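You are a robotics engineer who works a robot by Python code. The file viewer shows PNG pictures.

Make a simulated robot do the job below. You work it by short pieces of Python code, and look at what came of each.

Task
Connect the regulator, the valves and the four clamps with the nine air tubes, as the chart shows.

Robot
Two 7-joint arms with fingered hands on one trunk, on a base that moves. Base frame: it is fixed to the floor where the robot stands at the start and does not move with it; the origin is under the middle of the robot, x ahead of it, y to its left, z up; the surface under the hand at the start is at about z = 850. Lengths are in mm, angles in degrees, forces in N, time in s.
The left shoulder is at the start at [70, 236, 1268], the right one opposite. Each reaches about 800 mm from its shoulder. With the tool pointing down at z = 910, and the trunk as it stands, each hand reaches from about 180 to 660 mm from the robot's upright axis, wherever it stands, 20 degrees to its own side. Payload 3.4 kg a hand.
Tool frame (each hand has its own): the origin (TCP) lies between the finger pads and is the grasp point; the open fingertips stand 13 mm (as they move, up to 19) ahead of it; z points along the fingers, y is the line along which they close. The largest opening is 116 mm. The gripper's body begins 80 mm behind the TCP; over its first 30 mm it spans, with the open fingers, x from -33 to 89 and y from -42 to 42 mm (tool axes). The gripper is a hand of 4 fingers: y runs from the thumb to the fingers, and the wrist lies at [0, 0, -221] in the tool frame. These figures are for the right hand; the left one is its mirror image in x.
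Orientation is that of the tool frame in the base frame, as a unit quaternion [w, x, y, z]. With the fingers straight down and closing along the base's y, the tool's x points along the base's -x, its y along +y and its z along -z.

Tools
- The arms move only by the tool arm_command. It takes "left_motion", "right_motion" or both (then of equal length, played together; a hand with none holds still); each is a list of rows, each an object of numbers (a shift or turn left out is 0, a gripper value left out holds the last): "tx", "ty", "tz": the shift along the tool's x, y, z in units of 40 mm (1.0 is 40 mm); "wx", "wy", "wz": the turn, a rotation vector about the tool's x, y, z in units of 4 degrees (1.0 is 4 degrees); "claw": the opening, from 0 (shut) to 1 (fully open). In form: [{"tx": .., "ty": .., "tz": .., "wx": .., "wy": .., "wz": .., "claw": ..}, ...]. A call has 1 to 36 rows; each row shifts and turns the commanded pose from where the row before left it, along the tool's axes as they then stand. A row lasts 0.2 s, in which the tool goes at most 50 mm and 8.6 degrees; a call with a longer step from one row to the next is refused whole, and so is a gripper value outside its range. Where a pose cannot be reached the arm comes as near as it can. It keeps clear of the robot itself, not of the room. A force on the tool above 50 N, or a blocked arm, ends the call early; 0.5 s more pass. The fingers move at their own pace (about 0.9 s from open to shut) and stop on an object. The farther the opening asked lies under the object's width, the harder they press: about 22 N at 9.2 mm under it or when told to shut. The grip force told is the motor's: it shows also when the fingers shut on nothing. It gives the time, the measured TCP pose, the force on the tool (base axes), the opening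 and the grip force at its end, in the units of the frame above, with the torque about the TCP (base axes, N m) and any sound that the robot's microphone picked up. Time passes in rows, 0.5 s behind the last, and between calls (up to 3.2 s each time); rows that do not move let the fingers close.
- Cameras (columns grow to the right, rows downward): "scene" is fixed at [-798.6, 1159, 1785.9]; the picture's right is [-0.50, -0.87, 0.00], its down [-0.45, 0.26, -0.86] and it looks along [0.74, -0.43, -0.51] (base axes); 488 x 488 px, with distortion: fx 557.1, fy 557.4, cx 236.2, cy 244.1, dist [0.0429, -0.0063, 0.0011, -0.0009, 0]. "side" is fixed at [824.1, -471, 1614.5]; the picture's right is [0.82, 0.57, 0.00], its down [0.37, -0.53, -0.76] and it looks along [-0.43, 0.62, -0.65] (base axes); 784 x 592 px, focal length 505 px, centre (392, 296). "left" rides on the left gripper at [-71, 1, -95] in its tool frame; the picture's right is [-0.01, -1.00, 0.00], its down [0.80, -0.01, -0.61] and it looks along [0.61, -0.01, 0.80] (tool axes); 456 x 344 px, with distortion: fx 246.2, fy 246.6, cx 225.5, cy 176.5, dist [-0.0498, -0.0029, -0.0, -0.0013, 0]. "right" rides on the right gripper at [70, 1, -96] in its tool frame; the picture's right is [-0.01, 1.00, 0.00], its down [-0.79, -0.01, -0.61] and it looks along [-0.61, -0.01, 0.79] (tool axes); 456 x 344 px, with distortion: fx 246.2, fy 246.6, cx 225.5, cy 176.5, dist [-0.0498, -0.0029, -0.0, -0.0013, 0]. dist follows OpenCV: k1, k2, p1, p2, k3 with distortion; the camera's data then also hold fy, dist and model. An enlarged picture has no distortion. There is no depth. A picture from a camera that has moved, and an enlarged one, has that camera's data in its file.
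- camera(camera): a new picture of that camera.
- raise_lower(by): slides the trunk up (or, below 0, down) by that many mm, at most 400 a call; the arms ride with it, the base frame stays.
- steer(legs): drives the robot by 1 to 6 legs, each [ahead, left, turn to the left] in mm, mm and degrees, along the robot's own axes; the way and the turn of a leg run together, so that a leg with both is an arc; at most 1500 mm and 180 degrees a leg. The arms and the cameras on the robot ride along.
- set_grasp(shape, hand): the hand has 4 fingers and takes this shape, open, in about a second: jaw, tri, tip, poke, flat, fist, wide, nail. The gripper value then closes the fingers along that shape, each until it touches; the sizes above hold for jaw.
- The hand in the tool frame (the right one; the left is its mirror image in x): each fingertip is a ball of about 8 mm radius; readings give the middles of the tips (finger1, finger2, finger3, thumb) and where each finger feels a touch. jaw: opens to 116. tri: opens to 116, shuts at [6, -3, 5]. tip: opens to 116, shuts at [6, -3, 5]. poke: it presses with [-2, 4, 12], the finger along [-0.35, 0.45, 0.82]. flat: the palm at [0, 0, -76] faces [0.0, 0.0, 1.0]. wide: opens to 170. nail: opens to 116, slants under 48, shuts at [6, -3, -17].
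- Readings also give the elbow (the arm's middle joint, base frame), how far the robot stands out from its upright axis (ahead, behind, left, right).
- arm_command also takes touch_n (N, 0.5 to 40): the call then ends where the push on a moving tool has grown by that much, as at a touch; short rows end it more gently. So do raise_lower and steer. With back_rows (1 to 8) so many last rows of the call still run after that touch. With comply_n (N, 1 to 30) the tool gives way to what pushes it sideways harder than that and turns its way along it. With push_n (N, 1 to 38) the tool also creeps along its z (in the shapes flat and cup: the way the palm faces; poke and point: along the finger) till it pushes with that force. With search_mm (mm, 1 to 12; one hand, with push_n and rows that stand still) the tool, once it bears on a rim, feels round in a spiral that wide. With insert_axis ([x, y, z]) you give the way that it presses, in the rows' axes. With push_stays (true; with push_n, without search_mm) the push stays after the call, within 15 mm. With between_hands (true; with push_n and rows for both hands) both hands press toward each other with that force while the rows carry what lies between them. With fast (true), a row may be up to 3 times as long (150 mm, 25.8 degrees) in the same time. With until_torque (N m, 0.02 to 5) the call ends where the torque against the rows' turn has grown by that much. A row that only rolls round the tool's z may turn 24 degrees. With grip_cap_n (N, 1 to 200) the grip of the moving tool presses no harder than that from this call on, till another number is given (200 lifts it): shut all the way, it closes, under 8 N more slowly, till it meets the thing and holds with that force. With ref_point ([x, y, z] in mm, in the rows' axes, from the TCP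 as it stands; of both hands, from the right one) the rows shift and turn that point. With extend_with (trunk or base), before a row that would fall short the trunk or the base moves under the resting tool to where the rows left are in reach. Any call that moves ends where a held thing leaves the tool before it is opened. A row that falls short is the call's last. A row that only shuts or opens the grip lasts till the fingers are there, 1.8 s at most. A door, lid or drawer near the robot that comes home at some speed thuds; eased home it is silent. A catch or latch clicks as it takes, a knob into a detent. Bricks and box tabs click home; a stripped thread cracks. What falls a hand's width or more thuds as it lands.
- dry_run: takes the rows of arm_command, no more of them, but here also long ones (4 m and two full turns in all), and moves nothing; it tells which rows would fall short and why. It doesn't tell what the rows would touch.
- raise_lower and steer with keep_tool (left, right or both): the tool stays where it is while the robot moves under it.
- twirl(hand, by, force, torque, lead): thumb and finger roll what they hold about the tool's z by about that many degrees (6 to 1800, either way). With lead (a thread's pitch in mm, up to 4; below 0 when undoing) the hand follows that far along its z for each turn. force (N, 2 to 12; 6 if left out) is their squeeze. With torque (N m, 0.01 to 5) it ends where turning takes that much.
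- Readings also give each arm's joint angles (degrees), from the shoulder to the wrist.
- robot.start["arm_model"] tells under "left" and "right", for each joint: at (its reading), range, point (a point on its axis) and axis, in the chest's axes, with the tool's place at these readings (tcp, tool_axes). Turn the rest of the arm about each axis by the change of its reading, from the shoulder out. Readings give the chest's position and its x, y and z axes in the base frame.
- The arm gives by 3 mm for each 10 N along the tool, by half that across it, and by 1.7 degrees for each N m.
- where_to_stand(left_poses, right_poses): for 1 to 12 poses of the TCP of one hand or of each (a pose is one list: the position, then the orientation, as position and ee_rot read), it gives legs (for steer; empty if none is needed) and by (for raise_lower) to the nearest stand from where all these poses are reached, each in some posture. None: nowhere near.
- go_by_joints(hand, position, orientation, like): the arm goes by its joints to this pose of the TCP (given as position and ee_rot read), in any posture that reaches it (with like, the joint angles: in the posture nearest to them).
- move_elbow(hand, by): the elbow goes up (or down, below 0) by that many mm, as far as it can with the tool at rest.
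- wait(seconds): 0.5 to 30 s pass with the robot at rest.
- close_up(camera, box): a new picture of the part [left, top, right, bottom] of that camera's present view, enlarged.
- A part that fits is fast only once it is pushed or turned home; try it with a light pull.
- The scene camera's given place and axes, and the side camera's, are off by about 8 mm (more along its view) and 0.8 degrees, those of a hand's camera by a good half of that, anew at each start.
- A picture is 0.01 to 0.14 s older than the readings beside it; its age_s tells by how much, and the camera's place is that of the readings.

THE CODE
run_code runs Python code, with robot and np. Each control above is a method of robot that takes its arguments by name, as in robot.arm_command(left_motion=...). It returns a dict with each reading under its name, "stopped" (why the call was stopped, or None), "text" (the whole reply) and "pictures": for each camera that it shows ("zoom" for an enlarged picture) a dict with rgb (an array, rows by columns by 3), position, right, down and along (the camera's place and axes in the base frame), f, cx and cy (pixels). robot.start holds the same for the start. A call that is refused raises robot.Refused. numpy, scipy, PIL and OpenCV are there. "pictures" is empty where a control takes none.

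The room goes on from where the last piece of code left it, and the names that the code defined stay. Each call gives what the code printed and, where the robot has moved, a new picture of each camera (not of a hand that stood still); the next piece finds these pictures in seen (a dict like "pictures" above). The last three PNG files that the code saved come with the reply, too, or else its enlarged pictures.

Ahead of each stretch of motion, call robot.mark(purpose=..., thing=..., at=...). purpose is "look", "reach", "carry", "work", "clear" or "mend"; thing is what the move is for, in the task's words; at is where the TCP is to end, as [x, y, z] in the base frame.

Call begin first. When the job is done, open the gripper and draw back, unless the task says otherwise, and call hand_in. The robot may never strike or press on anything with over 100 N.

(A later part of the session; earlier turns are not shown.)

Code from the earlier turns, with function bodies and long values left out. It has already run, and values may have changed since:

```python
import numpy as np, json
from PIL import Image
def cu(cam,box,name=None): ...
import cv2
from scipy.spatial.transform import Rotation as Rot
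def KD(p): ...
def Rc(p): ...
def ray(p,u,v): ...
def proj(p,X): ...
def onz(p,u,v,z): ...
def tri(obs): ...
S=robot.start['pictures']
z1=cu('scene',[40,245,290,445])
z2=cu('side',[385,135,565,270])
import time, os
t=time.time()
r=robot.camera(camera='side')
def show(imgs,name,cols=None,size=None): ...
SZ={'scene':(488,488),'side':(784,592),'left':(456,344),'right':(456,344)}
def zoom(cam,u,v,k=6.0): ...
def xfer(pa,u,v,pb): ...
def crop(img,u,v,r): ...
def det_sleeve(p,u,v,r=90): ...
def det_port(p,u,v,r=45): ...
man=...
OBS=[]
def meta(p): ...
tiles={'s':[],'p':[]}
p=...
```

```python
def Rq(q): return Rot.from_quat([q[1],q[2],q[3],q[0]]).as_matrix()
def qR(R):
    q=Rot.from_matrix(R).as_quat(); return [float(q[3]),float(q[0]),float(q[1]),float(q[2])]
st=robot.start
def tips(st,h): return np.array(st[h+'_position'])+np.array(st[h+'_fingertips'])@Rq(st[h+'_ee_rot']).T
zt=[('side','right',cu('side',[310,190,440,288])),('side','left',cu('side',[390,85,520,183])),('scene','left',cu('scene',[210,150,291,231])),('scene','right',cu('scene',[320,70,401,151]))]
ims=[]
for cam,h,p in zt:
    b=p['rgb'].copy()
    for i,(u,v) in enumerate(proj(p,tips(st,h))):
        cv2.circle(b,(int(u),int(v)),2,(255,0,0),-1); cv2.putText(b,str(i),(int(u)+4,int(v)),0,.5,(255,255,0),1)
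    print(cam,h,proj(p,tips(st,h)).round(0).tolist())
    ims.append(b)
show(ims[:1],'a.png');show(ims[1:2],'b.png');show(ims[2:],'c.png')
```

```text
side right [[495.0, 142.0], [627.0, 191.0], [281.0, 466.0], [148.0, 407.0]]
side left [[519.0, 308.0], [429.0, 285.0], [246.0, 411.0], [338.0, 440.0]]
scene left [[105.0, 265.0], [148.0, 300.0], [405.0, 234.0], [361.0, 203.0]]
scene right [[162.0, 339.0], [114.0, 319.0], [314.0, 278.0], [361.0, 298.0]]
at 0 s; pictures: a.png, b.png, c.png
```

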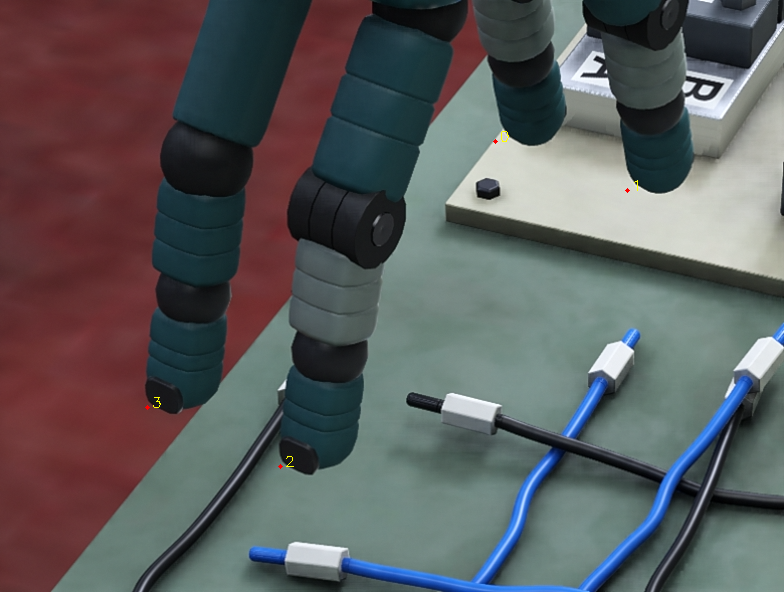

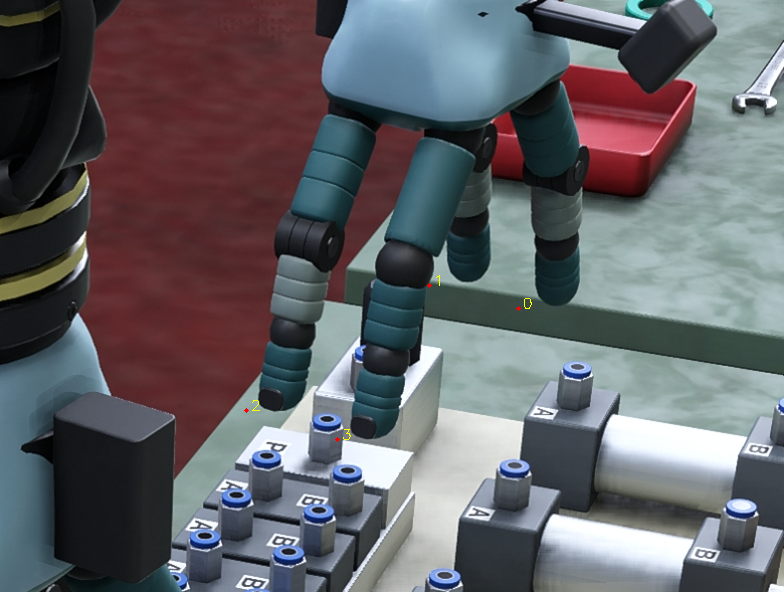

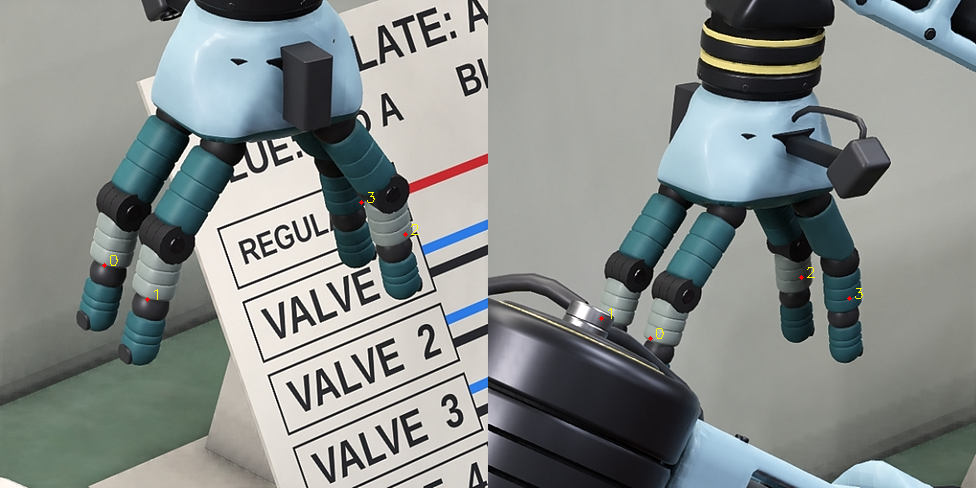

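```python
from scipy.optimize import least_squares
KNOWN=[] # (cam, meta, X, u, v, sigma_mm)
for (cam,h,p),d in zip(zt,[{0:(530,113),1:(657,161),2:(319,436),3:(184,376)},{0:(557,284),1:(468,260),2:(283,387),3:(376,414)},{0:(99,313),1:(141,346),2:(402,281),3:(356,251)},{2:(309,327),3:(358,347)}]):
    for i,(u,v) in d.items(): KNOWN.append((cam,meta(p),tips(st,h)[i],u,v,1.2))
OBS=[o for o in OBS if not(o[0]=='B3' and o[1]=='left')]
CAMS=['scene','side','left','right']
CORR={c:np.zeros(6) for c in CAMS}
def fix(p,cam,c=None):
    c=CORR[cam] if c is None else c
    R=Rc(p); U,_,Vt=np.linalg.svd(R); R=U@Vt
    q=dict(p); q['position']=np.array(p['position'])+R.T@c[:3]
    R2=Rot.from_rotvec(np.radians(c[3:])).as_matrix()@R
    q['right'],q['down'],q['along']=R2
    return q
def resid_mm(p,X,u,v):
    o,d=ray(p,u,v); R=Rc(p); Xc=R@(X-o); dc=R@d
    return (Xc[:2]/Xc[2]-dc[:2]/dc[2])*Xc[2]*dc[2]
def isport(k): return k[0] not in 'TRX'
def bundle(OBS,KNOWN,PT0=None,verbose=True):
    names=sorted(set(o[0] for o in OBS)); PT={}
    for k in names:
        ob=[(fix(o[2],o[1]),o[3],o[4]) for o in OBS if o[0]==k]
        PT[k]=tri(ob)[0] if len(ob)>1 else onz(*ob[0],920 if isport(k) else 857)
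    x0=np.concatenate([np.concatenate([CORR[c] for c in CAMS]),[918,857],np.concatenate([PT[k] for k in names])])
    ix={k:26+3*i for i,k in enumerate(names)}
    pre=[]
    for o in OBS:
        K,D=KD(o[2]); n=cv2.undistortPoints(np.array([[[o[3],o[4]]]],float),K,D)[0,0]; R=Rc(o[2]);U,_,Vt=np.linalg.svd(R)
        pre.append((CAMS.index(o[1]),np.array(o[2]['position']),U@Vt,n,ix[o[0]],None,o[5] if len(o)>5 else (0.4 if isport(o[0]) else 1.2)))
    for o in KNOWN:
        K,D=KD(o[1]); n=cv2.undistortPoints(np.array([[[o[3],o[4]]]],float),K,D)[0,0]; R=Rc(o[1]);U,_,Vt=np.linalg.svd(R)
        pre.append((CAMS.index(o[0]),np.array(o[1]['position']),U@Vt,n,0,o[2],o[5]))
    ci=np.array([a[0] for a in pre]);O=np.array([a[1] for a in pre]);RR=np.array([a[2] for a in pre]);N=np.array([a[3] for a in pre]);I=np.array([a[4] for a in pre]);sg=np.array([a[6] for a in pre])
    XK=np.array([a[5] for a in pre[len(OBS):]]).reshape(-1,3)
    def f(x,raw=False):
        C=x[:24].reshape(4,6); dR=Rot.from_rotvec(np.radians(C[:,3:])).as_matrix()
        X=np.stack([x[I],x[I+1],x[I+2]],1); X[len(OBS):]=XK
        Xc=np.einsum('nij,nj->ni',RR,X-O)-C[ci,:3]; Xc=np.einsum('nij,nj->ni',dR[ci],Xc)
        e=(Xc[:,:2]-N*Xc[:,2:])/np.sqrt(1+(N**2).sum(1))[:,None]
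        if raw: return e
        r=[(e/sg[:,None]).ravel()]
        r.append((C/np.array([[7,7,10,.7,.7,.7]]*2+[[3.5,3.5,4,.4,.4,.4]]*2)).ravel())
        r.append(np.array([(x[ix[k]+2]-x[24])/(0.3 if k[0] in 'KLMN' else 6) for k in names if isport(k)]))
        r.append(np.array([(x[ix[k]+2]-x[ix['A1']+2])/0.3 for k in names if k[0] in 'AB']))
        r.append(np.array([(x[ix[k]+2]-x[25])/(1.0 if k[-1]=='R' else 4) for k in names if k[0] in 'TR']))
        return np.concatenate(r)
    s=least_squares(f,x0,loss='soft_l1',f_scale=2)
    x=s.x
    for i,c in enumerate(CAMS): CORR[c]=x[6*i:6*i+6].copy()
    PT={k:x[ix[k]:ix[k]+3].copy() for k in names}
    e=f(x,True)
    if verbose:
        print(CORR,x[24:26]); 
        for c in CAMS: print(c,np.sqrt((e[ci==CAMS.index(c)]**2).mean()))
    return PT,e
PT,e=bundle(OBS,KNOWN)
for k,v in PT.items(): print(k,v)
print(e[len(OBS):])
```

```text
{'scene': array([-1.04, -5.5 ,  2.9 , -0.57, -0.17,  0.38]), 'side': array([-0.19,  2.75, -0.21,  0.3 ,  0.64,  0.09]), 'left': array([ 1.22,  5.16, -2.17,  0.27,  0.49,  0.16]), 'right': array([ 0.43,  1.74,  2.45,  0.26, -0.06, -0.  ])} [926.85 858.11]
scene 0.3893472600832709
side 0.3783175084706318
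left 0.1811655584606817
right 0.22332938029151495
A1 [107.73 741.42 924.04]
A2 [117.71 697.65 924.07]
A3 [127.78 653.76 924.03]
A4 [137.67 610.11 924.07]
B1 [148.46 750.8  924.04]
B2 [158.72 706.99 924.05]
B3 [168.7 663.2 924. ]
B4 [178.82 619.37 924.03]
G [ 84.61 875.96 926.85]
KA [189.16 913.9  926.92]
KB [298.29 938.81 926.9 ]
LA [216.12 797.   926.83]
LB [325.2  822.01 926.89]
MA [242.96 680.05 926.85]
MB [351.97 705.04 926.84]
NA [269.54 563.21 926.82]
NB [378.7  588.14 926.82]
P [110.99 793.6  924.21]
Rf [ 763.3  -102.13  858.11]
Rn [ 498.31 -161.5   856.73]
T1L [155.87 317.41 857.82]
T1R [ 266.26 -162.08  857.88]
T2L [254.74 402.19 858.52]
T2R [363.57 -77.54 858.03]
T3R [396.4  -61.33 858.28]
T4R [440.21 -56.5  858.08]
T5L [378.26 448.93 859.59]
T5R [491.43 -29.56 857.97]
T6L [440.22 449.29 858.49]
T6R [539.33 -32.96 858.16]
T7f [704.6  466.96 857.47]
T7n [230.26 335.02 863.79]
T8f [696.71 396.64 857.57]
T8n [232.73 230.61 858.7 ]
[[ 0.21  0.23]
 [ 1.32  0.4 ]
 [-0.63  0.19]
 [-0.2   0.45]
 [-0.14 -0.7 ]
 [-0.46 -0.16]
 [-0.12 -0.57]
 [-0.46 -0.05]
 [ 0.04 -0.96]
 [ 0.35 -0.09]
 [-0.96  0.18]
 [ 0.05 -0.82]
 [ 0.35  0.49]
 [-0.37  0.85]]
at 0 s; pictures: none, as the robot has not moved
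```

```python
d=(PT['KB']+PT['KA']-PT['NB']-PT['NA']); PSI=np.arctan2(d[1],d[0])-np.pi/2; print(np.degrees(PSI))
RT=Rot.from_euler('z',PSI).as_matrix()
def toT(p): return np.array(p,float)@RT
def toB(p): return np.array(p,float)@RT.T
for k,v in PT.items(): print(k,toT(v).round(1),end='; ')
sc,si,le,ri=[fix(S[c],c) for c in CAMS]
print()
f3=lambda u,v:(u/3-.33,v/3-.33)
print('front edge',toT(onz(sc,*f3(242,1460),851)),toT(onz(sc,*f3(1340,742),851)),toT(onz(si,207,431,851)),'rear',toT(onz(si,605,590,851)),toT(onz(si,644,166,851)))
print('wall',toT(onz(sc,*f3(560,690),851)))
print('chart BL',toT(tri([(sc,*f3(789,752)),(ri,*f3(1215,172))])[0]),'BR',toT(tri([(si,413,468),(ri,*f3(541,322))])[0]),'TR',toT(tri([(si,537,400),(ri,*f3(570,809))])[0]),'TL',toT(tri([(si,577,225),(sc,*f3(698,490))])[0]))
print('chart base',toT(onz(si,529,513,853)),toT(onz(si,568,333,853)))
z1f,z2f=fix(z1,'scene'),fix(z2,'side')
print('red arm N',toT(tri([(z1f,273,65),(z2f,668,334)])[0]),toT(tri([(z1f,297,80),(z2f,562,313)])[0]))
print('knob top',toT(onz(z1f,172,312,945)),toT(onz(z1f,172,312,940)))
print('plate',toT(onz(sc,*f3(388,1297),857)),toT(onz(sc,*f3(872,990),857)),toT(onz(sc,*f3(128,1028),857)))
a=cu('scene',[230,230,488,488],'a.png'); b=cu('side',[60,200,400,520],'b.png')
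```

```text
12.911572246879595
A1 [270.7 698.6 924. ]; A2 [270.6 653.7 924.1]; A3 [270.6 608.7 924. ]; A4 [270.5 563.9 924.1]; B1 [312.5 698.6 924. ]; B2 [312.7 653.7 924. ]; B3 [312.6 608.7 924. ]; B4 [312.7 563.7 924. ]; G [278.2 834.9 926.9]; KA [388.6 848.5 926.9]; KB [500.5 848.4 926.9]; LA [388.7 728.6 926.8]; LB [500.7 728.6 926.9]; MA [388.8 608.6 926.9]; MB [500.6 608.6 926.8]; NA [388.6 488.7 926.8]; NB [500.5 488.6 926.8]; P [285.5 748.7 924.2]; Rf [ 721.2 -270.1  858.1]; Rn [ 449.6 -268.8  856.7]; T1L [222.9 274.6 857.8]; T1R [ 223.3 -217.5  857.9]; T2L [338.2 335.1 858.5]; T2R [ 337.1 -156.8  858. ]; T3R [ 372.7 -148.4  858.3]; T4R [ 416.5 -153.4  858.1]; T5L [469.  353.1 859.6]; T5R [ 472.4 -138.6  858. ]; T6L [529.5 339.6 858.5]; T6R [ 518.3 -152.6  858.2]; T7f [791.1 297.7 857.5]; T7n [299.3 275.1 863.8]; T8f [767.7 230.9 857.6]; T8n [278.4 172.8 858.7]; 
front edge [ 188.25 1050.55  851.  ] [ 181.47 -287.01  851.  ] [ 195.67 -297.04  851.  ] rear [ 865.06 -296.39  851.  ] [ 866.79 1060.09  851.  ]
wall [847.27 279.13 851.  ]
chart BL [556.36 191.8  860.22] BR [ 556.14 -229.64  856.92] TR [ 711.39 -230.37 1114.23] TL [ 708.71  187.91 1114.26]
chart base [ 747.55 -229.36  853.  ] [747.62 188.79 853.  ]
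red arm N [611.77 484.59 948.15] [552.33 485.43 948.89]
knob top [277.1  877.13 945.  ] [281.79 874.59 940.  ]
plate [230.01 915.07 857.  ] [229.94 418.46 857.  ] [617.34 918.65 857.  ]
at 0 s; pictures: a.png, b.png
```

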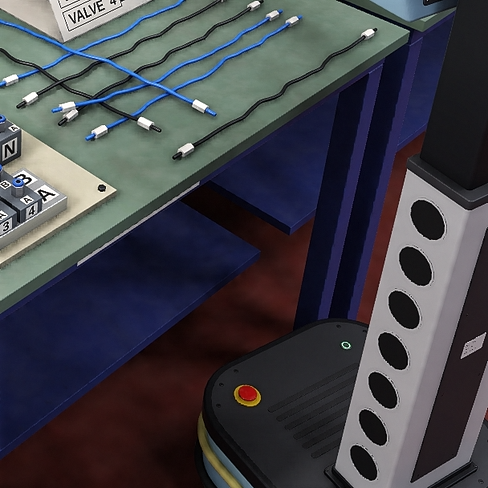

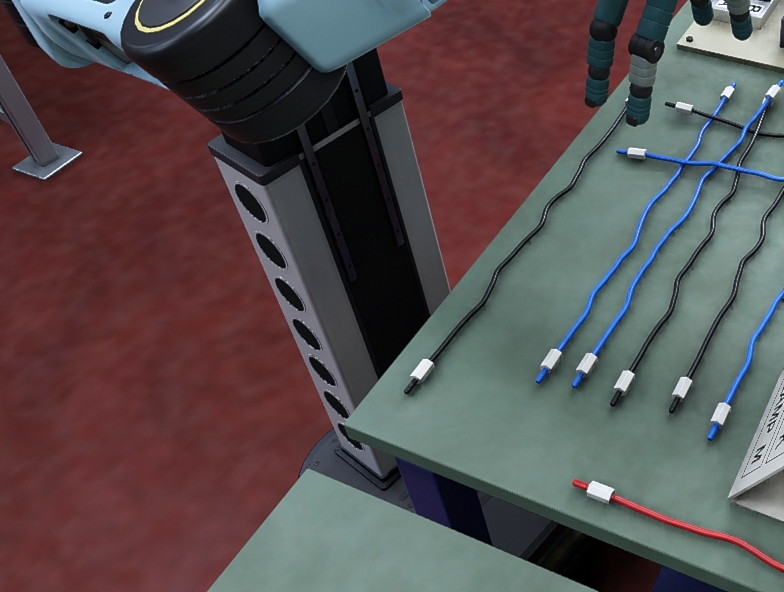

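```python
robot.mark(purpose='reach',thing='air tube sleeve (shape the hand for a pinch)',at=[336,460,1154])
r=robot.set_grasp(shape='tip',hand='left'); print(r['text'])
a=cu('side',[400,50,530,148],'a.png'); b=cu('scene',[205,125,295,215],'b.png')
```

```text
time: 0.9
left_position: [335.3, 460.4, 1154.2]
left_ee_rot: [-0.001, 0.001, 1.0, 0.0]
left_ft_force: [0.4, 0.1, -0.1]
left_torque: [0.02, 0.03, -0.03]
left_grip_width: 115.9
left_grip_force: 0.1
left_shape: tip
left_fingertips: [[-18.8, 66.0, 4.6], [18.8, 65.9, 5.1], [18.4, -65.0, 5.1], [-19.2, -66.1, 5.0]]
left_joint angles: [28.2, 121.7, -26.5, 114.5, -62.6, 83.6, -81.9]
left_elbow: [29.0, 474.6, 1398.0]
right_position: [474.2, -10.0, 1225.6]
right_ee_rot: [-0.001, 0.0, 1.0, -0.001]
right_ft_force: [-0.2, 0.7, 1.1]
right_torque: [-0.02, 0.01, 0.0]
right_grip_width: 115.8
right_grip_force: 0.1
right_shape: jaw
right_fingertips: [[18.6, 65.7, 4.5], [-19.4, 66.3, 5.0], [-18.4, -66.6, 5.1], [18.6, -66.3, 5.4]]
right_joint angles: [98.2, 9.3, -67.2, 74.6, 91.7, -115.3, -22.7]
right_elbow: [341.8, -252.8, 1319.5]
trunk travel left (down, up): [-775.0, 165.0]
robot x, y, heading: [0.7, 3.4, 0.2]
stands out: [521.0, 263.0, 545.0, 325.0]
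chest position: [2.6, 2.5, 1267.7]
chest axes: [[1.0, 0.0, -0.0022], [0.0, 1.0, -0.0015], [0.0022, 0.0015, 1.0]]
at 1 s; pictures: scene, side, a.png, b.png
```

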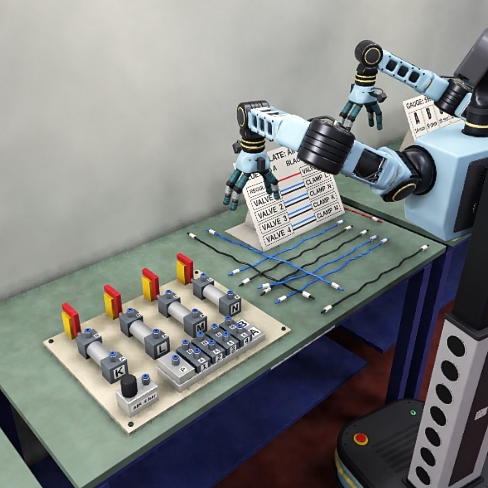

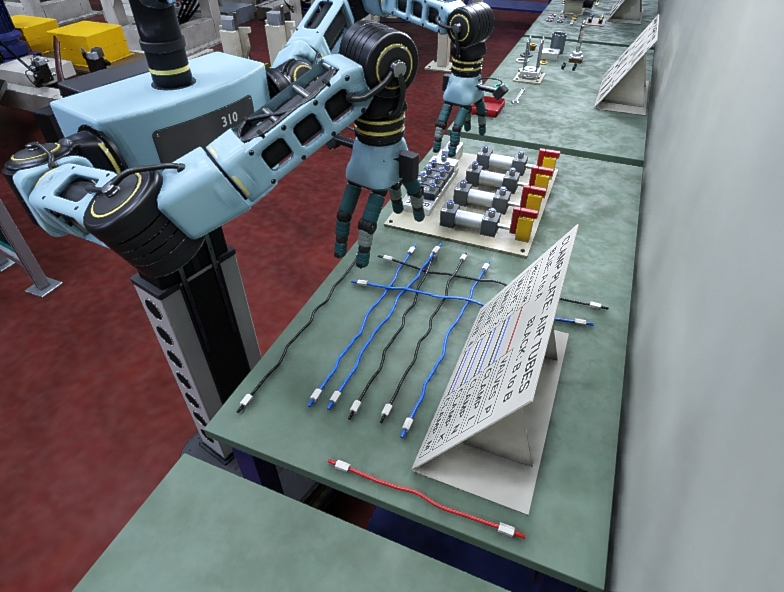

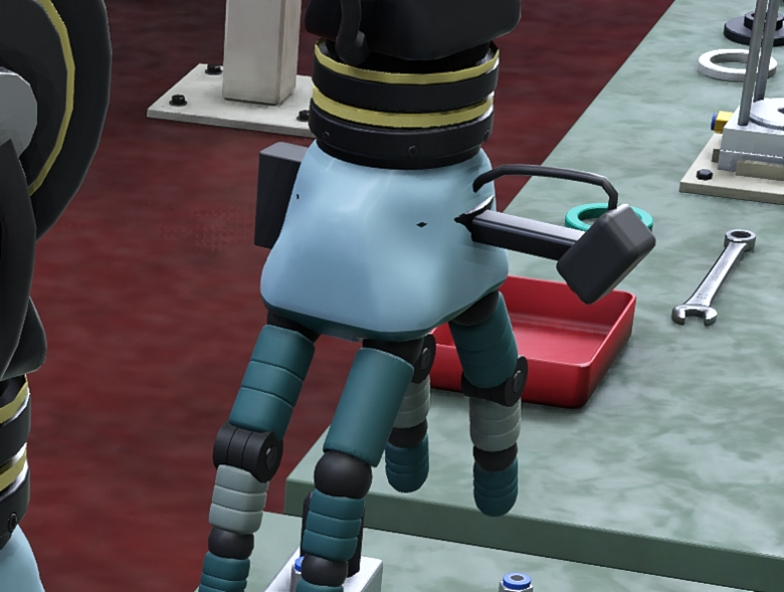

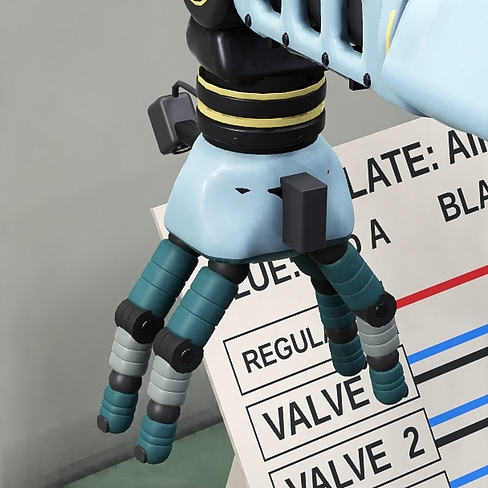

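```python
r=robot.arm_command(left_motion=[{'claw':0.25}]); print(r['text'][:520])
a=cu('side',[400,60,530,158],'a.png'); b=cu('scene',[205,125,295,215],'b.png')
```

```text
time: 3.6
left_position: [334.3, 458.7, 1155.2]
left_ee_rot: [-0.001, 0.001, 1.0, 0.0]
left_ft_force: [0.2, -0.3, 0.1]
left_mean force: [0.0, -0.05, 0.08]
left_torque: [0.02, 0.01, 0.01]
left_grip_width: 28.1
left_grip_force: 0.0
left_shape: tip
left_fingertips: [[-19.3, 21.8, 4.1], [19.3, 21.2, 4.7], [19.5, -22.7, 4.8], [-18.7, -21.5, 5.1]]
left_joint angles: [28.5, 121.9, -26.6, 114.8, -62.4, 83.6, -81.8]
left_elbow: [28.7, 474.3, 1399.5]
right_position: [474.1, -9.9, 1225.6]
right_ee_rot: [0.0, 0.0, 1.0, -0.001]
at 4 s; pictures: scene, left, side, a.png, b.png
```

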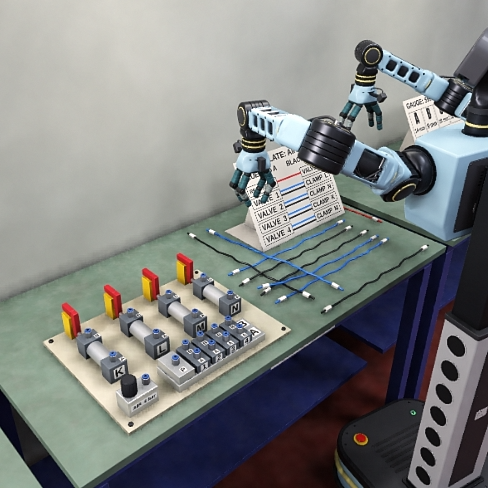

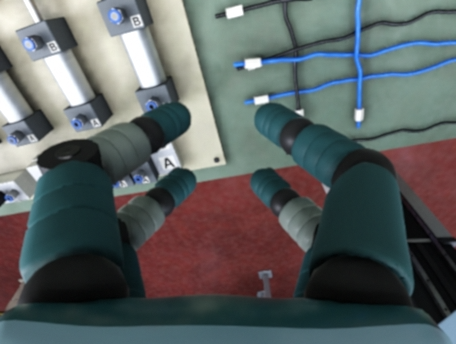

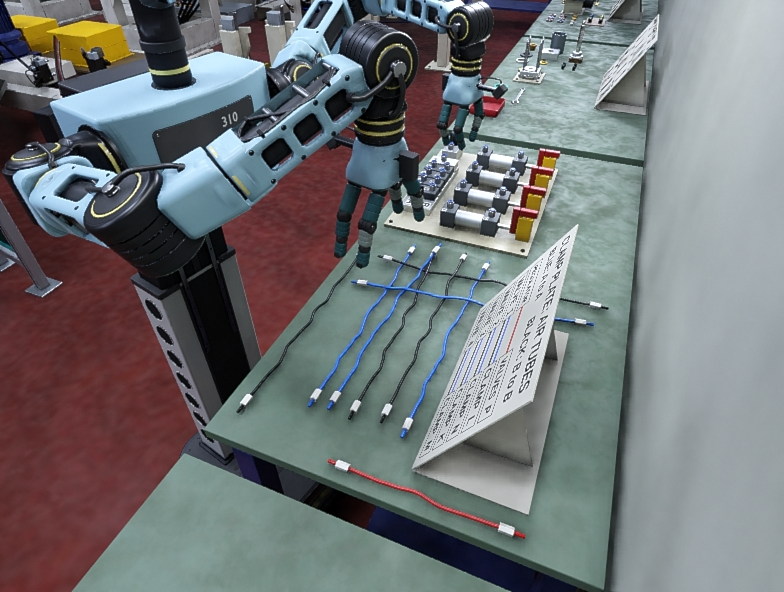

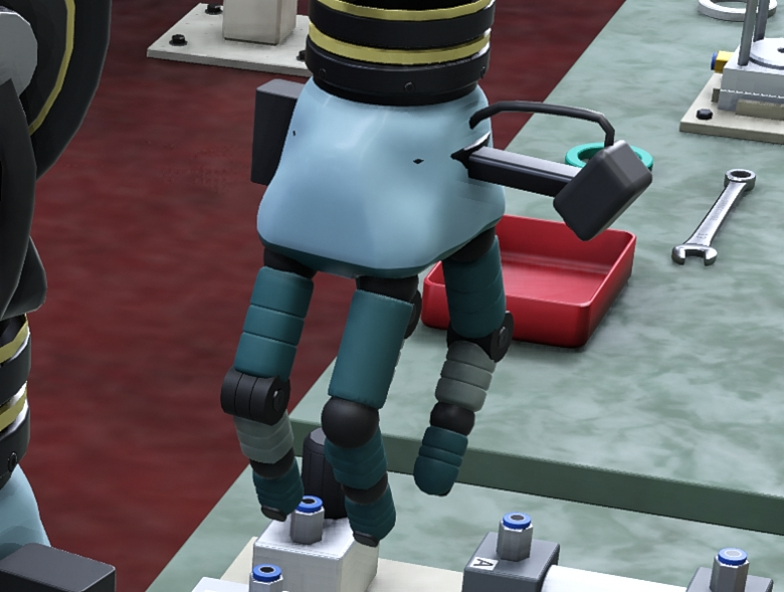

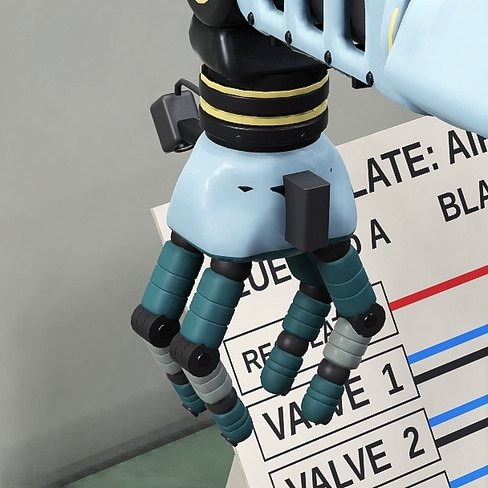

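```python
print(r['text'][520:])
AM={}
for h in ('left','right'):
    m=robot.start['arm_model'][h]
    AM[h]=dict(at=np.array(m['at']),lo=np.array(m['range'])[:,0],hi=np.array(m['range'])[:,1],P=np.array(m['point']),A=np.array(m['axis'])/np.linalg.norm(m['axis'],axis=1)[:,None],tcp=np.array(m['tcp']),R=np.array(m['tool_axes']).T)
def rod(a,t):
    x,y,z=a;c=np.cos(t);s=np.sin(t);C=1-c
    return np.array([[c+x*x*C,x*y*C-z*s,x*z*C+y*s],[y*x*C+z*s,c+y*y*C,y*z*C-x*s],[z*x*C-y*s,z*y*C+x*s,c+z*z*C]])
def fk(h,q):
    m=AM[h];R=np.eye(3);t=np.zeros(3);Ps=np.zeros((7,3));As=np.zeros((7,3));dq=np.radians(q-m['at'])
    for i in range(7):
        Ps[i]=R@m['P'][i]+t;As[i]=R@m['A'][i]
        Ri=rod(m['A'][i],dq[i]); t=t+R@(m['P'][i]-Ri@m['P'][i]); R=R@Ri
    return R@m['tcp']+t,R@m['R'],Ps,As
def logR(R):
    v=np.array([R[2,1]-R[1,2],R[0,2]-R[2,0],R[1,0]-R[0,1]])/2;s=np.linalg.norm(v);c=(np.trace(R)-1)/2
    if s<1e-6: return v if c>0 else Rot.from_matrix(R).as_rotvec()
    return v/s*np.arctan2(s,c)
def ik(h,p,R,q0,it=60,center=0.0):
    m=AM[h];q=np.array(q0,float);mid=(m['lo']+m['hi'])/2;half=(m['hi']-m['lo'])/2
    for k in range(it):
        pp,RR,Ps,As=fk(h,q)
        e=np.concatenate([p-pp,200*logR(R@RR.T)])
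        if np.linalg.norm(e)<0.3 and (center==0 or k>=it//3): break
        J=np.vstack([np.cross(As,pp-Ps).T,200*As.T])
        n=np.linalg.norm(e); 
        if n>120: e=e*120/n
        w=np.ones(7)
        for _ in range(2):
            Jw=J*w; Ji=w[:,None]*(Jw.T@np.linalg.inv(Jw@Jw.T+100*np.eye(6)))
            dq=np.degrees(Ji@e)
            bad=((q>=m['hi']-1e-6)&(dq>0))|((q<=m['lo']+1e-6)&(dq<0))
            if not bad.any(): break
            w[bad]=0
        if center and k<it*2//3:
            g=-center*((q-mid)/half)**5*10; dq+=(np.eye(7)-Ji@J)@(g*w)
        q=np.clip(q+dq,m['lo'],m['hi'])
    pp,RR,Ps,As=fk(h,q)
    return q,np.linalg.norm(np.concatenate([p-pp,200*logR(R@RR.T)])),Ps
def margin(h,q): return float(np.minimum(q-AM[h]['lo'],AM[h]['hi']-q).min())
def Rz(deg): return rod((0,0,1),np.radians(deg))
TH=30.
def toolpose(h,g,f,u,th=None):
    th=np.radians(TH if th is None else th); f=np.array(f,float);f/=np.linalg.norm(f);u=np.array(u,float);u=u-f*(u@f);u/=np.linalg.norm(u)
    z=f*np.cos(th)-u*np.sin(th);c=f*np.sin(th)+u*np.cos(th);x=c if h=='right' else -c
    return np.array(g)+19*c-5*z,np.stack([x,np.cross(z,x),z],1)
def az(a): return np.array([np.cos(np.radians(a)),np.sin(np.radians(a)),0])
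DN=np.array([0,0,-1.]);UP=-DN
rng=np.random.default_rng(0)
def sols(h,p,R,stand,n=14):
    # stand: X,Y,heading(table frame),chest z ; p,R in table frame
    Rb=Rz(stand[2]);pc=Rb.T@(p-np.array([stand[0],stand[1],stand[3]]));Rr=Rb.T@R;out=[]
    for i in range(n):
        q,e,Ps=ik(h,pc,Rr,rng.uniform(AM[h]['lo']*.8,AM[h]['hi']*.8),center=1)
        if e<1 and not any(np.abs(q-o[0]).max()<25 for o in out): out.append((q,margin(h,q),Ps[3]))
    return sorted(out,key=lambda o:-o[1])
for h in ('left','right'):
    q=np.array(r[h+'_joint angles']); print(fk(h,q)[0]@np.array(r['chest axes'])+r['chest position'],r[h+'_position'])
t=time.time()
for stand in [(-100,30,0,1268),(-100,30,0,1400),(0,30,0,1400)]:
  for h,g,f in [('left',(223,275,859),az(90)),('right',(223,-217,859),az(-90))]:
    print(stand,h)
    for o in sols(h,*toolpose(h,g,f,UP),stand): print('   ',o[0].round(0),round(o[1]),o[2].round(0))
print(time.time()-t)
```

```text
right_ft_force: [0.7, -0.6, -0.2]
right_mean force: [-0.06, -0.01, 0.21]
right_torque: [0.0, -0.01, 0.01]
right_grip_width: 115.8
right_grip_force: 0.0
right_shape: jaw
right_fingertips: [[18.6, 65.7, 4.5], [-19.4, 66.3, 5.0], [-18.4, -66.6, 5.1], [18.6, -66.3, 5.4]]
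right_joint angles: [98.2, 9.3, -67.2, 74.6, 91.7, -115.3, -22.7]
right_elbow: [341.8, -252.8, 1319.5]
left joints allow a turn about the tool's z of: [90.0, -270.0]
trunk travel left (down, up): [-775.0, 165.0]
robot x, y, heading: [0.7, 3.4, 0.2]
stands out: [521.0, 263.0, 544.0, 325.0]
chest position: [2.6, 2.5, 1267.7]
chest axes: [[1.0, 0.0, -0.0022], [0.0, 1.0, -0.0015], [0.0022, 0.0015, 1.0]]
[ 332.39  457.65 1155.65] [334.3, 458.7, 1155.2]
[ 471.9   -11.84 1227.11] [474.1, -9.9, 1225.6]
(-100, 30, 0, 1268) left
    [-14. -16. -19.  99. 101. 104.   7.] 7 [  33.  149. -259.]
    [ -10.   -8.  -25.   99.  -70. -112. -171.] 1 [  46.  185. -269.]
(-100, 30, 0, 1268) right
    [  81.   12. -135.   99. -103.  106.   97.] 9 [ 332. -276.  -64.]
    [  80.   13. -134.   99.   76. -107.  -83.] 8 [ 332. -277.  -65.]
    [-14. -19. -18.  99.  99. 102.   6.] 4 [  30. -142. -255.]
(-100, 30, 0, 1400) left
    [  52.    9. -124.   66. -127.  103.   85.] 12 [ 272.  252. -182.]
    [   2.   -1.  -36.   66.  -47. -106. -142.] 9 [ 102.  214. -272.]
    [ -4. -15. -13.  66. 108.  94.  30.] 8 [  75.  156. -263.]
(-100, 30, 0, 1400) right
    [  54.    7. -129.   66.   58. -101.  -94.] 14 [ 279. -249. -176.]
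    [ -3. -10. -22.  66. 117.  99.  33.] 13 [  82. -182. -269.]
    [  51.    9. -122.   66. -128.  104.   84.] 11 [ 270. -258. -185.]
(0, 30, 0, 1400) left
    [-23. -10. -21.  82. 109.  97.  34.] 13 [ -11.  177. -257.]
(0, 30, 0, 1400) right
    [-23.  -9. -22.  82. 110.  97.  35.] 14 [ -11. -182. -258.]
    [  49.   11. -130.   82.   56. -107.  -78.] 8 [ 261. -269. -193.]
    [  48.   12. -128.   82. -126.  108.  101.] 7 [ 257. -274. -196.]
    [ -16.    2.  -36.   82.  -54. -108. -140.] 7 [  14. -231. -270.]
3.295647621154785
at 4 s; pictures: none, as the robot has not moved
```

```python
for z in (100,150,200,250,300,400): print(z,'shelf corner',toT(onz(sc,*f3(1100,1085),z)).round(0),'shelf2',toT(onz(sc,*f3(1147,1050),z)).round(0),'base',[toT(onz(sc,*f3(u,v),z))[:2].round(0) for u,v in [(1250,1195),(1180,1210),(1050,1280),(1005,1370),(1040,1450)]])
print('leg',toT(onz(sc,*f3(1290,790),815)),toT(onz(sc,*f3(1230,830),815)))
# sizes
def tool2w(st,h,p): return np.array(st[h+'_position'])+np.array(p,float)@Rq(st[h+'_ee_rot']).T
p=fix(cu('side',[425,0,525,150]),'side'); b=p['rgb'].copy()
for z in range(-280,21,20):
    u,v=proj(p,tool2w(r,'left',[0,0,z])); cv2.circle(b,(int(u),int(v)),2,(255,0,0),-1)
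print(p['f']/np.dot(tool2w(r,'left',[0,0,-221])-p['position'],p['along']),'px/mm')
Image.fromarray(b).save('a.png')
p=fix(zoom('scene',226,296),'scene'); b=p['rgb'].copy()
for k in ('NA','MA','B4','A4'):
  for dz in (2,0,-10,-20,-25):
    u,v=proj(p,PT[k]+[0,0,dz]); cv2.circle(b,(int(u),int(v)),1,(255,0,0),-1)
print(p['f']/np.dot(PT['NA']-p['position'],p['along']),'px/mm')
Image.fromarray(b).resize((976,976),Image.BICUBIC).save('b.png')
p=fix(cu('side',[320,440,385,490]),'side')
print([toT(onz(p,u,v,858)).round(1) for u,v in [(97,243),(200,277),(351,339)]])
print([toT(onz(p,u,v,864.9)).round(1) for u,v in [(203,257),(349,313)]],[toT(onz(p,u,v,861.5)).round(1) for u,v in [(228,235),(370,289),(188,303),(327,362)]])
```

```text
100 shelf corner [ 463. -390.  100.] shelf2 [ 461. -506.  100.] base [array([ 198., -363.]), array([ 246., -269.]), array([289., -43.]), array([241., 108.]), array([145., 165.])]
150 shelf corner [ 434. -340.  150.] shelf2 [ 432. -453.  150.] base [array([ 177., -313.]), array([ 223., -222.]), array([265.,  -3.]), array([219., 144.]), array([126., 199.])]
200 shelf corner [ 405. -290.  200.] shelf2 [ 403. -399.  200.] base [array([ 156., -264.]), array([ 201., -176.]), array([241.,  37.]), array([196., 179.]), array([106., 232.])]
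250 shelf corner [ 376. -240.  250.] shelf2 [ 375. -346.  250.] base [array([ 135., -215.]), array([ 178., -129.]), array([218.,  77.]), array([174., 215.]), array([ 87., 266.])]
300 shelf corner [ 347. -189.  300.] shelf2 [ 346. -292.  300.] base [array([ 113., -165.]), array([156., -82.]), array([194., 117.]), array([152., 250.]), array([ 67., 300.])]
400 shelf corner [289. -89. 400.] shelf2 [ 288. -185.  400.] base [array([ 71., -67.]), array([111.,  11.]), array([146., 197.]), array([107., 321.]), array([ 28., 367.])]
leg [ 191.26 -213.35  815.  ] [191.15 -95.84 815.  ]
2.1185201628188883 px/mm
2.257853552523868 px/mm
[array([ 422. , -270.6,  858. ]), array([ 437.7, -269.8,  858. ]), array([ 461.4, -270.2,  858. ])]
[array([ 439.1, -270.3,  864.9]), array([ 461.6, -270.2,  864.9])] [array([ 439.6, -264.3,  861.5]), array([ 461.6, -264.2,  861.5]), array([ 439.2, -275.7,  861.5]), array([ 461. , -276.3,  861.5])]
at 4 s; pictures: a.png, b.png
```

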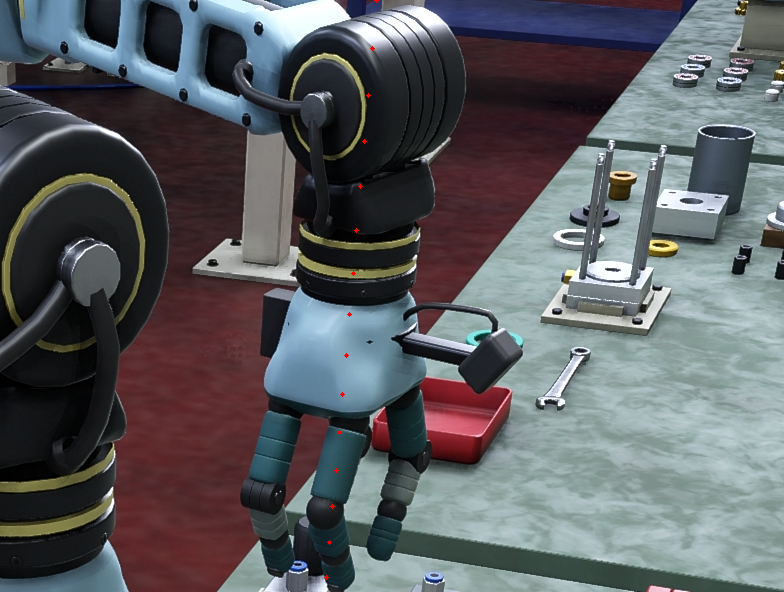

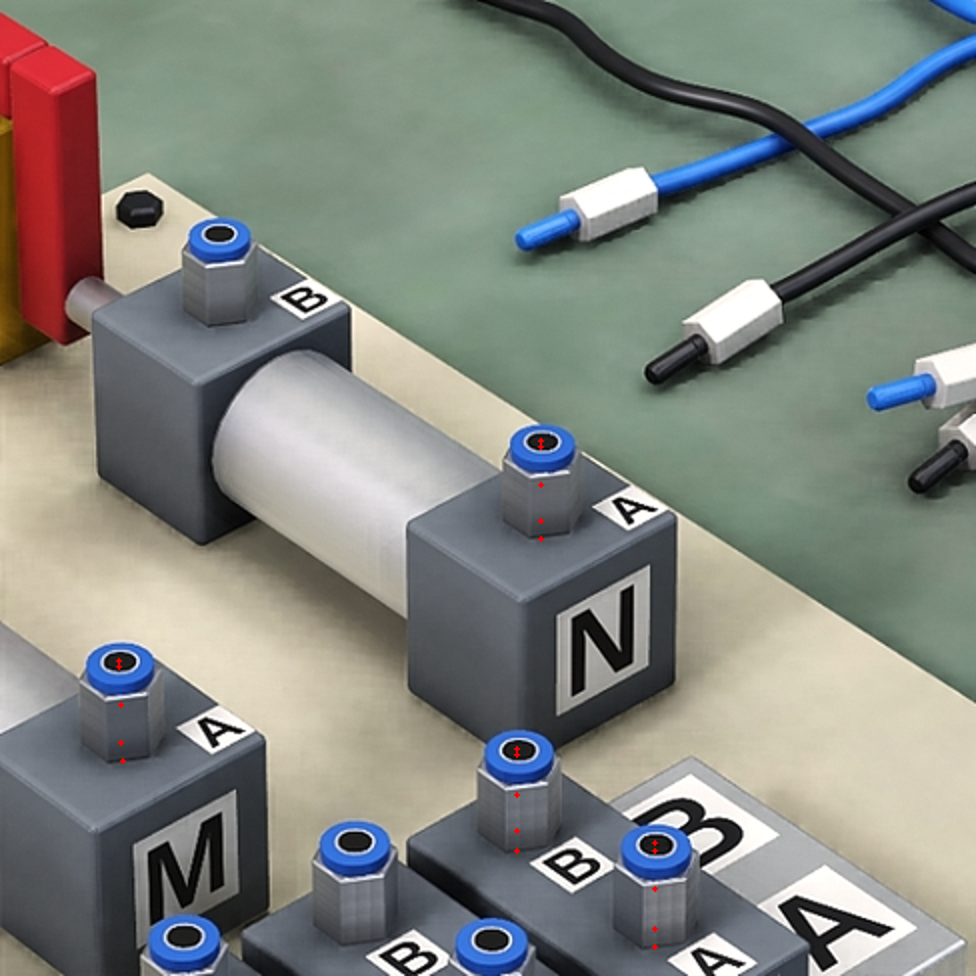

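```python
PORT={k:toT(v)+[0,0,1.5] for k,v in PT.items() if isport(k)}
def inchest(p,R,stand):
    Rb=Rz(stand[2]); return Rb.T@(p-np.array([stand[0],stand[1],stand[3]])),Rb.T@R
def interp(a,b,t):
    return a[0]*(1-t)+b[0]*t, Rot.from_rotvec(logR(b[1]@a[1].T)*t).as_matrix()@a[1]
def track(h,q,wps,n=8,center=0.5):
    ms=[];qs=[]
    for a,b in zip(wps[:-1],wps[1:]):
        for t in np.linspace(0,1,n+1)[1:]:
            q,e,Ps=ik(h,*interp(a,b,t),q,it=15,center=center); ms.append(margin(h,q) if e<2 else -e)
        qs.append(q)
    return min(ms),qs,Ps
TH=33.
for cz in (1300,1400):
  s1=(-100,30,0,cz);s2=(-60,590,0,cz)
  for h,g,f,port,gam in [('left',(223,275,859),90,'MB',90),('right',(223,-217,859),-90,'B4',-135)]:
    p0=toolpose(h,g,az(f),UP); sg=1 if h=='left' else -1
    p1=toolpose(h,(300,30+sg*140,1050),DN,az(f)); p2=toolpose(h,PORT[port]+[0,0,14],DN,az(gam))
    print(cz,h)
    for o in sols(h,*p0,s1,20):
        m,qs,Ps=track(h,o[0],[inchest(*p0,s1),inchest(*p1,s1),inchest(*p2,s2)])
        print('   ',o[0].round(0),round(o[1]),round(m),qs[0].round(0),qs[1].round(0),Ps[3].round(0))
```

```text
1300 left
    [  73.   16. -130.   96. -112.  106.   94.] 9 15 [ 81.  71. -94. 119. -73.  58.  39.] [ 69.  23. -87.  59. -73.  58.  25.] [313. 314. -94.]
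    [  72.   17. -129.   96.   67. -107.  -86.] 8 13 [  78.   71.  -91.  119.  106.  -58. -141.] [  64.   22.  -79.   59.   99.  -61. -154.] [ 307.  312. -109.]
    [-13. -15. -18.  96. 106. 101.  11.] 8 -304 [ -2. -23.  -6. 133. 164. 115.  -2.] [ 39. -23.  12.  60. 164. 100.  -3.] [ 249.  133. -179.]
1300 right
    [  75.   14. -133.   96. -109.  104.   95.] 11 10 [ 83.  71. -95. 119. -73.  57.  40.] [  48.   48.  -90.  130. -154.   60.  136.] [ 221. -421. -136.]
    [  73.   16. -131.   96.   69. -106.  -85.] 9 12 [  79.   71.  -91.  119.  106.  -58. -140.] [ 50.  48. -91. 130.  26. -60. -43.] [ 224. -421. -132.]
    [-13. -15. -18.  96. 106. 102.  11.] 8 -305 [ -2. -23.  -7. 133. 164. 115.  -1.] [-31. -23. -21. 132. 164.  86.  42.] [ -35. -121. -227.]
1400 left
    [  -4.   -8.  -22.   70.  -60.  -98. -149.] 15 0 [   4.   24.   -7.  110.   58.  -98. -157.] [  53.    8.  -63.   33.   88.  -60. -172.] [ 294.  245. -155.]
    [  48.   14. -115.   70.   44. -106.  -98.] 9 0 [  55.   66.  -82.  111.   97.  -52. -146.] [  53.    8.  -66.   33.   91.  -59. -172.] [ 295.  246. -153.]
    [ -6. -15. -13.  70. 110.  92.  28.] 8 -91 [  7. -23.   7. 111. 164. 115. -12.] [ 51. -21.  56.  30. 158.  74. -16.] [ 284.  158. -151.]
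1400 right
    [  57.    8. -130.   70. -120.   98.   88.] 17 0 [ 66.  65. -94. 111. -80.  48.  34.] [  20.   41.  -72.  113. -164.   51.  120.] [ 154. -395. -208.]
    [  -4.   -8.  -22.   70.  -60.  -98. -149.] 15 5 [   4.   24.   -7.  111.   58.  -99. -156.] [-13.  18. -34. 113.  12. -59. -98.] [  31. -308. -264.]
    [  48.   14. -116.   70.   45. -105.  -98.] 10 14 [  56.   65.  -82.  111.   96.  -52. -146.] [ 26.  42. -79. 113.  15. -50. -54.] [ 171. -399. -198.]
    [ -6. -15. -13.  70. 110.  93.  28.] 8 -312 [  6. -23.   6. 112. 164. 115. -11.] [-33. -23. -12. 118. 164.  72.  35.] [ -43. -125. -225.]
at 4 s; pictures: none, as the robot has not moved
```

```python
from scipy.interpolate import CubicSpline, PchipInterpolator
from scipy.spatial.transform import RotationSpline, Slerp
ST=r; LOG=[]
def upd(r):
    global ST
    if 'left_position' in r: ST=r; LOG.append({k:v for k,v in r.items() if k!='pictures'})
    return r
def pose(h,st=None):
    st=st or ST; return toT(st[h+'_position']),RT.T@Rq(st[h+'_ee_rot'])
def stand(st=None):
    st=st or ST; x,y,a=st['robot x, y, heading']; p=toT([x,y,0]); return (p[0],p[1],a-np.degrees(PSI),st['chest position'][2])
def plug(h,st=None,th=None):
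    p,R=pose(h,st); th=np.radians(TH if th is None else th); z=R[:,2];c=R[:,0]*(1 if h=='right' else -1)
    return p-19*c+5*z, z*np.cos(th)+c*np.sin(th), -z*np.sin(th)+c*np.cos(th)
def brief(r=None,hs=('left','right')):
    r=r or ST
    extra=[l for l in r['text'].split('\n') if not any(l.startswith(k) for k in ('time','left_position','right_position','left_ee','right_ee','left_ft','right_ft','left_mean','right_mean','left_torque','right_torque','left_grip','right_grip','left_shape','right_shape','left_fingertips','right_fingertips','left_joint','right_joint','left_elbow','right_elbow','trunk travel','robot x','stands out','chest','left joints allow','right joints allow'))]
    print('t',r['time'],'stand',np.round(stand(r),1),'stopped:',r['stopped'],extra)
    for h in hs:
        g,f,u=plug(h,r); print(' ',h,'g',g.round(1),'f',f.round(3).tolist(),'u',u.round(2),'F',toT(r.get(h+'_mean force',r[h+'_ft_force'])).round(1),'T',toT(r[h+'_torque']).round(2),'w',r[h+'_grip_width'],r[h+'_grip_force'],'q',np.round(r[h+'_joint angles']))
def mark(purpose,thing,pT): robot.mark(purpose=purpose,thing=thing,at=[round(float(x),1) for x in toB(pT)])
def curve(wps,N=400):
    # smooth curve through waypoints (p,R); returns dense samples and cost length
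    d=[0]
    for a,b in zip(wps[:-1],wps[1:]): d.append(d[-1]+max(np.linalg.norm(b[0]-a[0]),np.degrees(np.linalg.norm(logR(b[1]@a[1].T)))*5,1e-3))
    return np.array(d)/d[-1]
def sample(wps,knots,s):
    P=PchipInterpolator(knots,np.array([w[0] for w in wps]))(s)
    Rs=Slerp(knots,Rot.from_matrix([w[1] for w in wps]))(np.clip(s,0,1)).as_matrix()
    return P,Rs
def plan(W,vmax=40,wmax=7,nmin=2):
    # W: {hand:[waypoints incl. start]} ; equal waypoint counts are synchronised
    hs=list(W); same=len(set(len(W[h]) for h in hs))==1
    if same:
        n=len(W[hs[0]]); d=[0]
        for i in range(n-1): d.append(d[-1]+max(max(np.linalg.norm(W[h][i+1][0]-W[h][i][0])/vmax,np.degrees(np.linalg.norm(logR(W[h][i+1][1]@W[h][i][1].T)))/wmax,0.3) for h in hs))
        K={h:np.array(d)/d[-1] for h in hs}
    else: K={h:curve(W[h]) for h in hs}
    s=np.linspace(0,1,601); D={h:sample(W[h],K[h],s) for h in hs}
    c=np.max([np.maximum(np.linalg.norm(np.diff(D[h][0],axis=0),axis=1)/vmax,np.degrees((Rot.from_matrix(D[h][1][1:])*Rot.from_matrix(D[h][1][:-1]).inv()).magnitude())/wmax) for h in hs],0)+1e-9
    C=np.concatenate([[0],np.cumsum(c)]); L=C[-1]
    n=max(nmin,int(np.ceil(L)))
    while True:
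        w=np.minimum(1,np.minimum((np.arange(n)+1)/2.6,(np.arange(n)[::-1]+1)/3.2))
        if w.sum()>=L: break
        n+=1
    si_=np.interp(np.concatenate([[0],np.cumsum(w)])/w.sum()*L,C,s)
    return {h:list(zip(*sample(W[h],K[h],si_))) for h in hs}
def torows(ps,claw=None):
    rows=[]
    for i,(a,b) in enumerate(zip(ps[:-1],ps[1:])):
        t=a[1].T@(b[0]-a[0])/40;w=np.degrees(logR(a[1].T@b[1]))/4
        d=dict(zip(('tx','ty','tz','wx','wy','wz'),[float(round(x,5)) for x in (*t,*w)]))
        if claw is not None and i==0: d['claw']=float(claw)
        rows.append(d)
    return rows
def mk(left=None,right=None,vmax=40,wmax=7,nmin=2,claw={},hold=0):
    W={h:[pose(h)]+list(w) for h,w in (('left',left),('right',right)) if w is not None}
    P=plan(W,vmax,wmax,nmin)
    return {h+'_motion':torows(P[h],claw.get(h))+[{'tx':0.0}]*hold for h in P},P
def dry(**kw):
    rows,P=mk(**kw); n=len(next(iter(rows.values())))
    if n>36:
        k=int(np.ceil(n/36)); rows={h+'_motion':torows(P[h][:-1][::k]+[P[h][-1]]) for h in P}
    d=robot.dry_run(**rows); print(n,'rows;',d['text'][:900]); return d
def go(left=None,right=None,vmax=40,wmax=7,nmin=2,claw={},hold=0,quiet=False,**kw):
    rows,P=mk(left,right,vmax,wmax,nmin,claw,hold); n=len(next(iter(rows.values())))
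    for i in range(0,n,36):
        r=upd(robot.arm_command(**{k:v[i:i+36] for k,v in rows.items()},**kw))
        if r['stopped']: break
    if not quiet: brief(r,[h for h in P])
    return r
def leg(to,fr=None):
    fr=fr or stand(); d=Rz(fr[2]).T@np.array([to[0]-fr[0],to[1]-fr[1],0]); a=np.radians(to[2]-fr[2])
    if abs(a)>1e-4:
        V=np.array([[np.sin(a),-(1-np.cos(a))],[1-np.cos(a),np.sin(a)]])/a; d[:2]=np.linalg.solve(V,d[:2])
    return [round(float(d[0]),1),round(float(d[1]),1),round(float(np.degrees(a)),2)]
def drive(*tos,**kw):
    fr=stand();legs=[]
    for to in tos: legs.append(leg(to,fr));fr=to
    r=upd(robot.steer(legs=legs,**kw)); brief(r); return r
def simq(h,wps,st=None,q=None):
    s=st or stand(); q=np.array(ST[h+'_joint angles']) if q is None else q
    m,qs,Ps=track(h,q,[inchest(*w,s) for w in wps],n=12); return round(m),[x.round(0) for x in qs]
s1=(-100,30,0,1268)
for h,g,f in [('left',(223,275,930),90),('right',(223,-217,930),-90)]:
    p,R=inchest(*pose(h),stand()); cur=(Rz(s1[2])@p+[s1[0],s1[1],s1[3]],Rz(s1[2])@R)
    print(h,cur[0],simq(h,[cur,toolpose(h,g,az(f),UP),toolpose(h,(g[0],g[1],859),az(f),UP)],s1))
    s1b=(-100,30,0,1340); print(h,simq(h,[(cur[0]+[0,0,72],cur[1]),toolpose(h,g,az(f),UP),toolpose(h,(g[0],g[1],859),az(f),UP)],s1b))
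print(leg(s1))
```

```text
left [ 235.19  484.13 1155.5 ] (-106, [array([-66., 147.,  39., 131., -98.,  91.,  91.]), array([ -66.,  147.,   30.,  130., -105.,   77.,   92.])])
left (-145, [array([ -66.,  147.,   30.,  130., -105.,   77.,   92.]), array([ -66.,  147.,   22.,  128., -111.,   63.,   92.])])
right [ 373.35   15.05 1225.9 ] (0, [array([  97.,   14., -136.,  113.,   87., -103.,  -82.]), array([  82.,   15., -134.,  102.,   76., -104.,  -83.])])
right (0, [array([  83.,   13., -136.,  102.,   78., -102.,  -82.]), array([  66.,   14., -129.,   87.,   63., -105.,  -88.])])
[-104.0, 15.5, 12.71]
at 4 s; pictures: none, as the robot has not moved
```

```python
mark('reach','black air tube (front one)',(223,275,930))
drive((-100,30,0))
r=upd(robot.raise_lower(by=70)); brief(r)
preL=toolpose('left',(223,262,925),az(90),UP); preR=toolpose('right',(223,-205,925),az(-90),UP)
dry(left=[preL]); dry(right=[preR])
for o in sols('left',*preL,stand(),20): print(o[0].round(0),o[1])
```

```text
t 5.8 stand [-106.1   24.    -0.4 1268.1] stopped: None []
  left g [ 214.7  485.5 1148.4] f [0.543, -0.004, -0.84] u [0.84 0.   0.54] F [-0.6 -0.6 -0.1] T [-0.05  0.01  0.  ] w 28.1 0.0 q [ 28. 122. -27. 115. -62.  84. -82.]
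  right g [ 391.3   16.4 1220.7] f [-0.543, 0.001, -0.84] u [-0.84  0.    0.54] F [ 0.5 -0.6  0.2] T [ 0.02 -0.01 -0.01] w 115.8 0.0 q [  98.    9.  -67.   75.   92. -115.  -22.]
t 7.3 stand [-106.2   24.    -0.4 1337.3] stopped: None []
  left g [ 216.4  485.3 1217.1] f [0.541, -0.003, -0.841] u [0.84 0.   0.54] F [-0.3 -0.3  0.5] T [-0.03  0.04  0.02] w 28.1 0.2 q [ 28. 122. -26. 115. -62.  84. -82.]
  right g [ 391.6   16.  1291.1] f [-0.545, 0.002, -0.839] u [-0.84  0.    0.54] F [-0.  -0.1 -0.5] T [ 0.    0.02 -0.02] w 115.8 0.0 q [  98.    9.  -67.   75.   92. -115.  -23.]
17 rows; left hand would fall short: row 7, 8, 9, 10, 11, 12, 13, 14, 15, 16, 17 (row 7: joint 4 at its end (1 is at the shoulder); short by 24.0 mm and 7.0 degrees; another posture of the arm reaches the last pose; with extend_with the robot looks for a place from which the rows are in reach)
left fingertips at the last pose, as now bent (base frame): [[132.0, 321.0, 958.0], [137.0, 301.0, 926.0], [181.0, 311.0, 927.0], [175.0, 331.0, 958.0]]
17 rows; every row is in reach
right fingertips at the last pose, as now bent (base frame): [[202.0, -187.0, 958.0], [197.0, -167.0, 926.0], [326.0, -138.0, 926.0], [330.0, -158.0, 958.0]]
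[  81.   13. -134.  100. -104.  104.   96.] 11.331905754106202
[  78.   16. -131.  100.   73. -107.  -85.] 7.9198468700411695
[-13. -16. -19. 100. 104. 104.   6.] 6.629569811523602
at 7 s; pictures: scene, right, left, side
```

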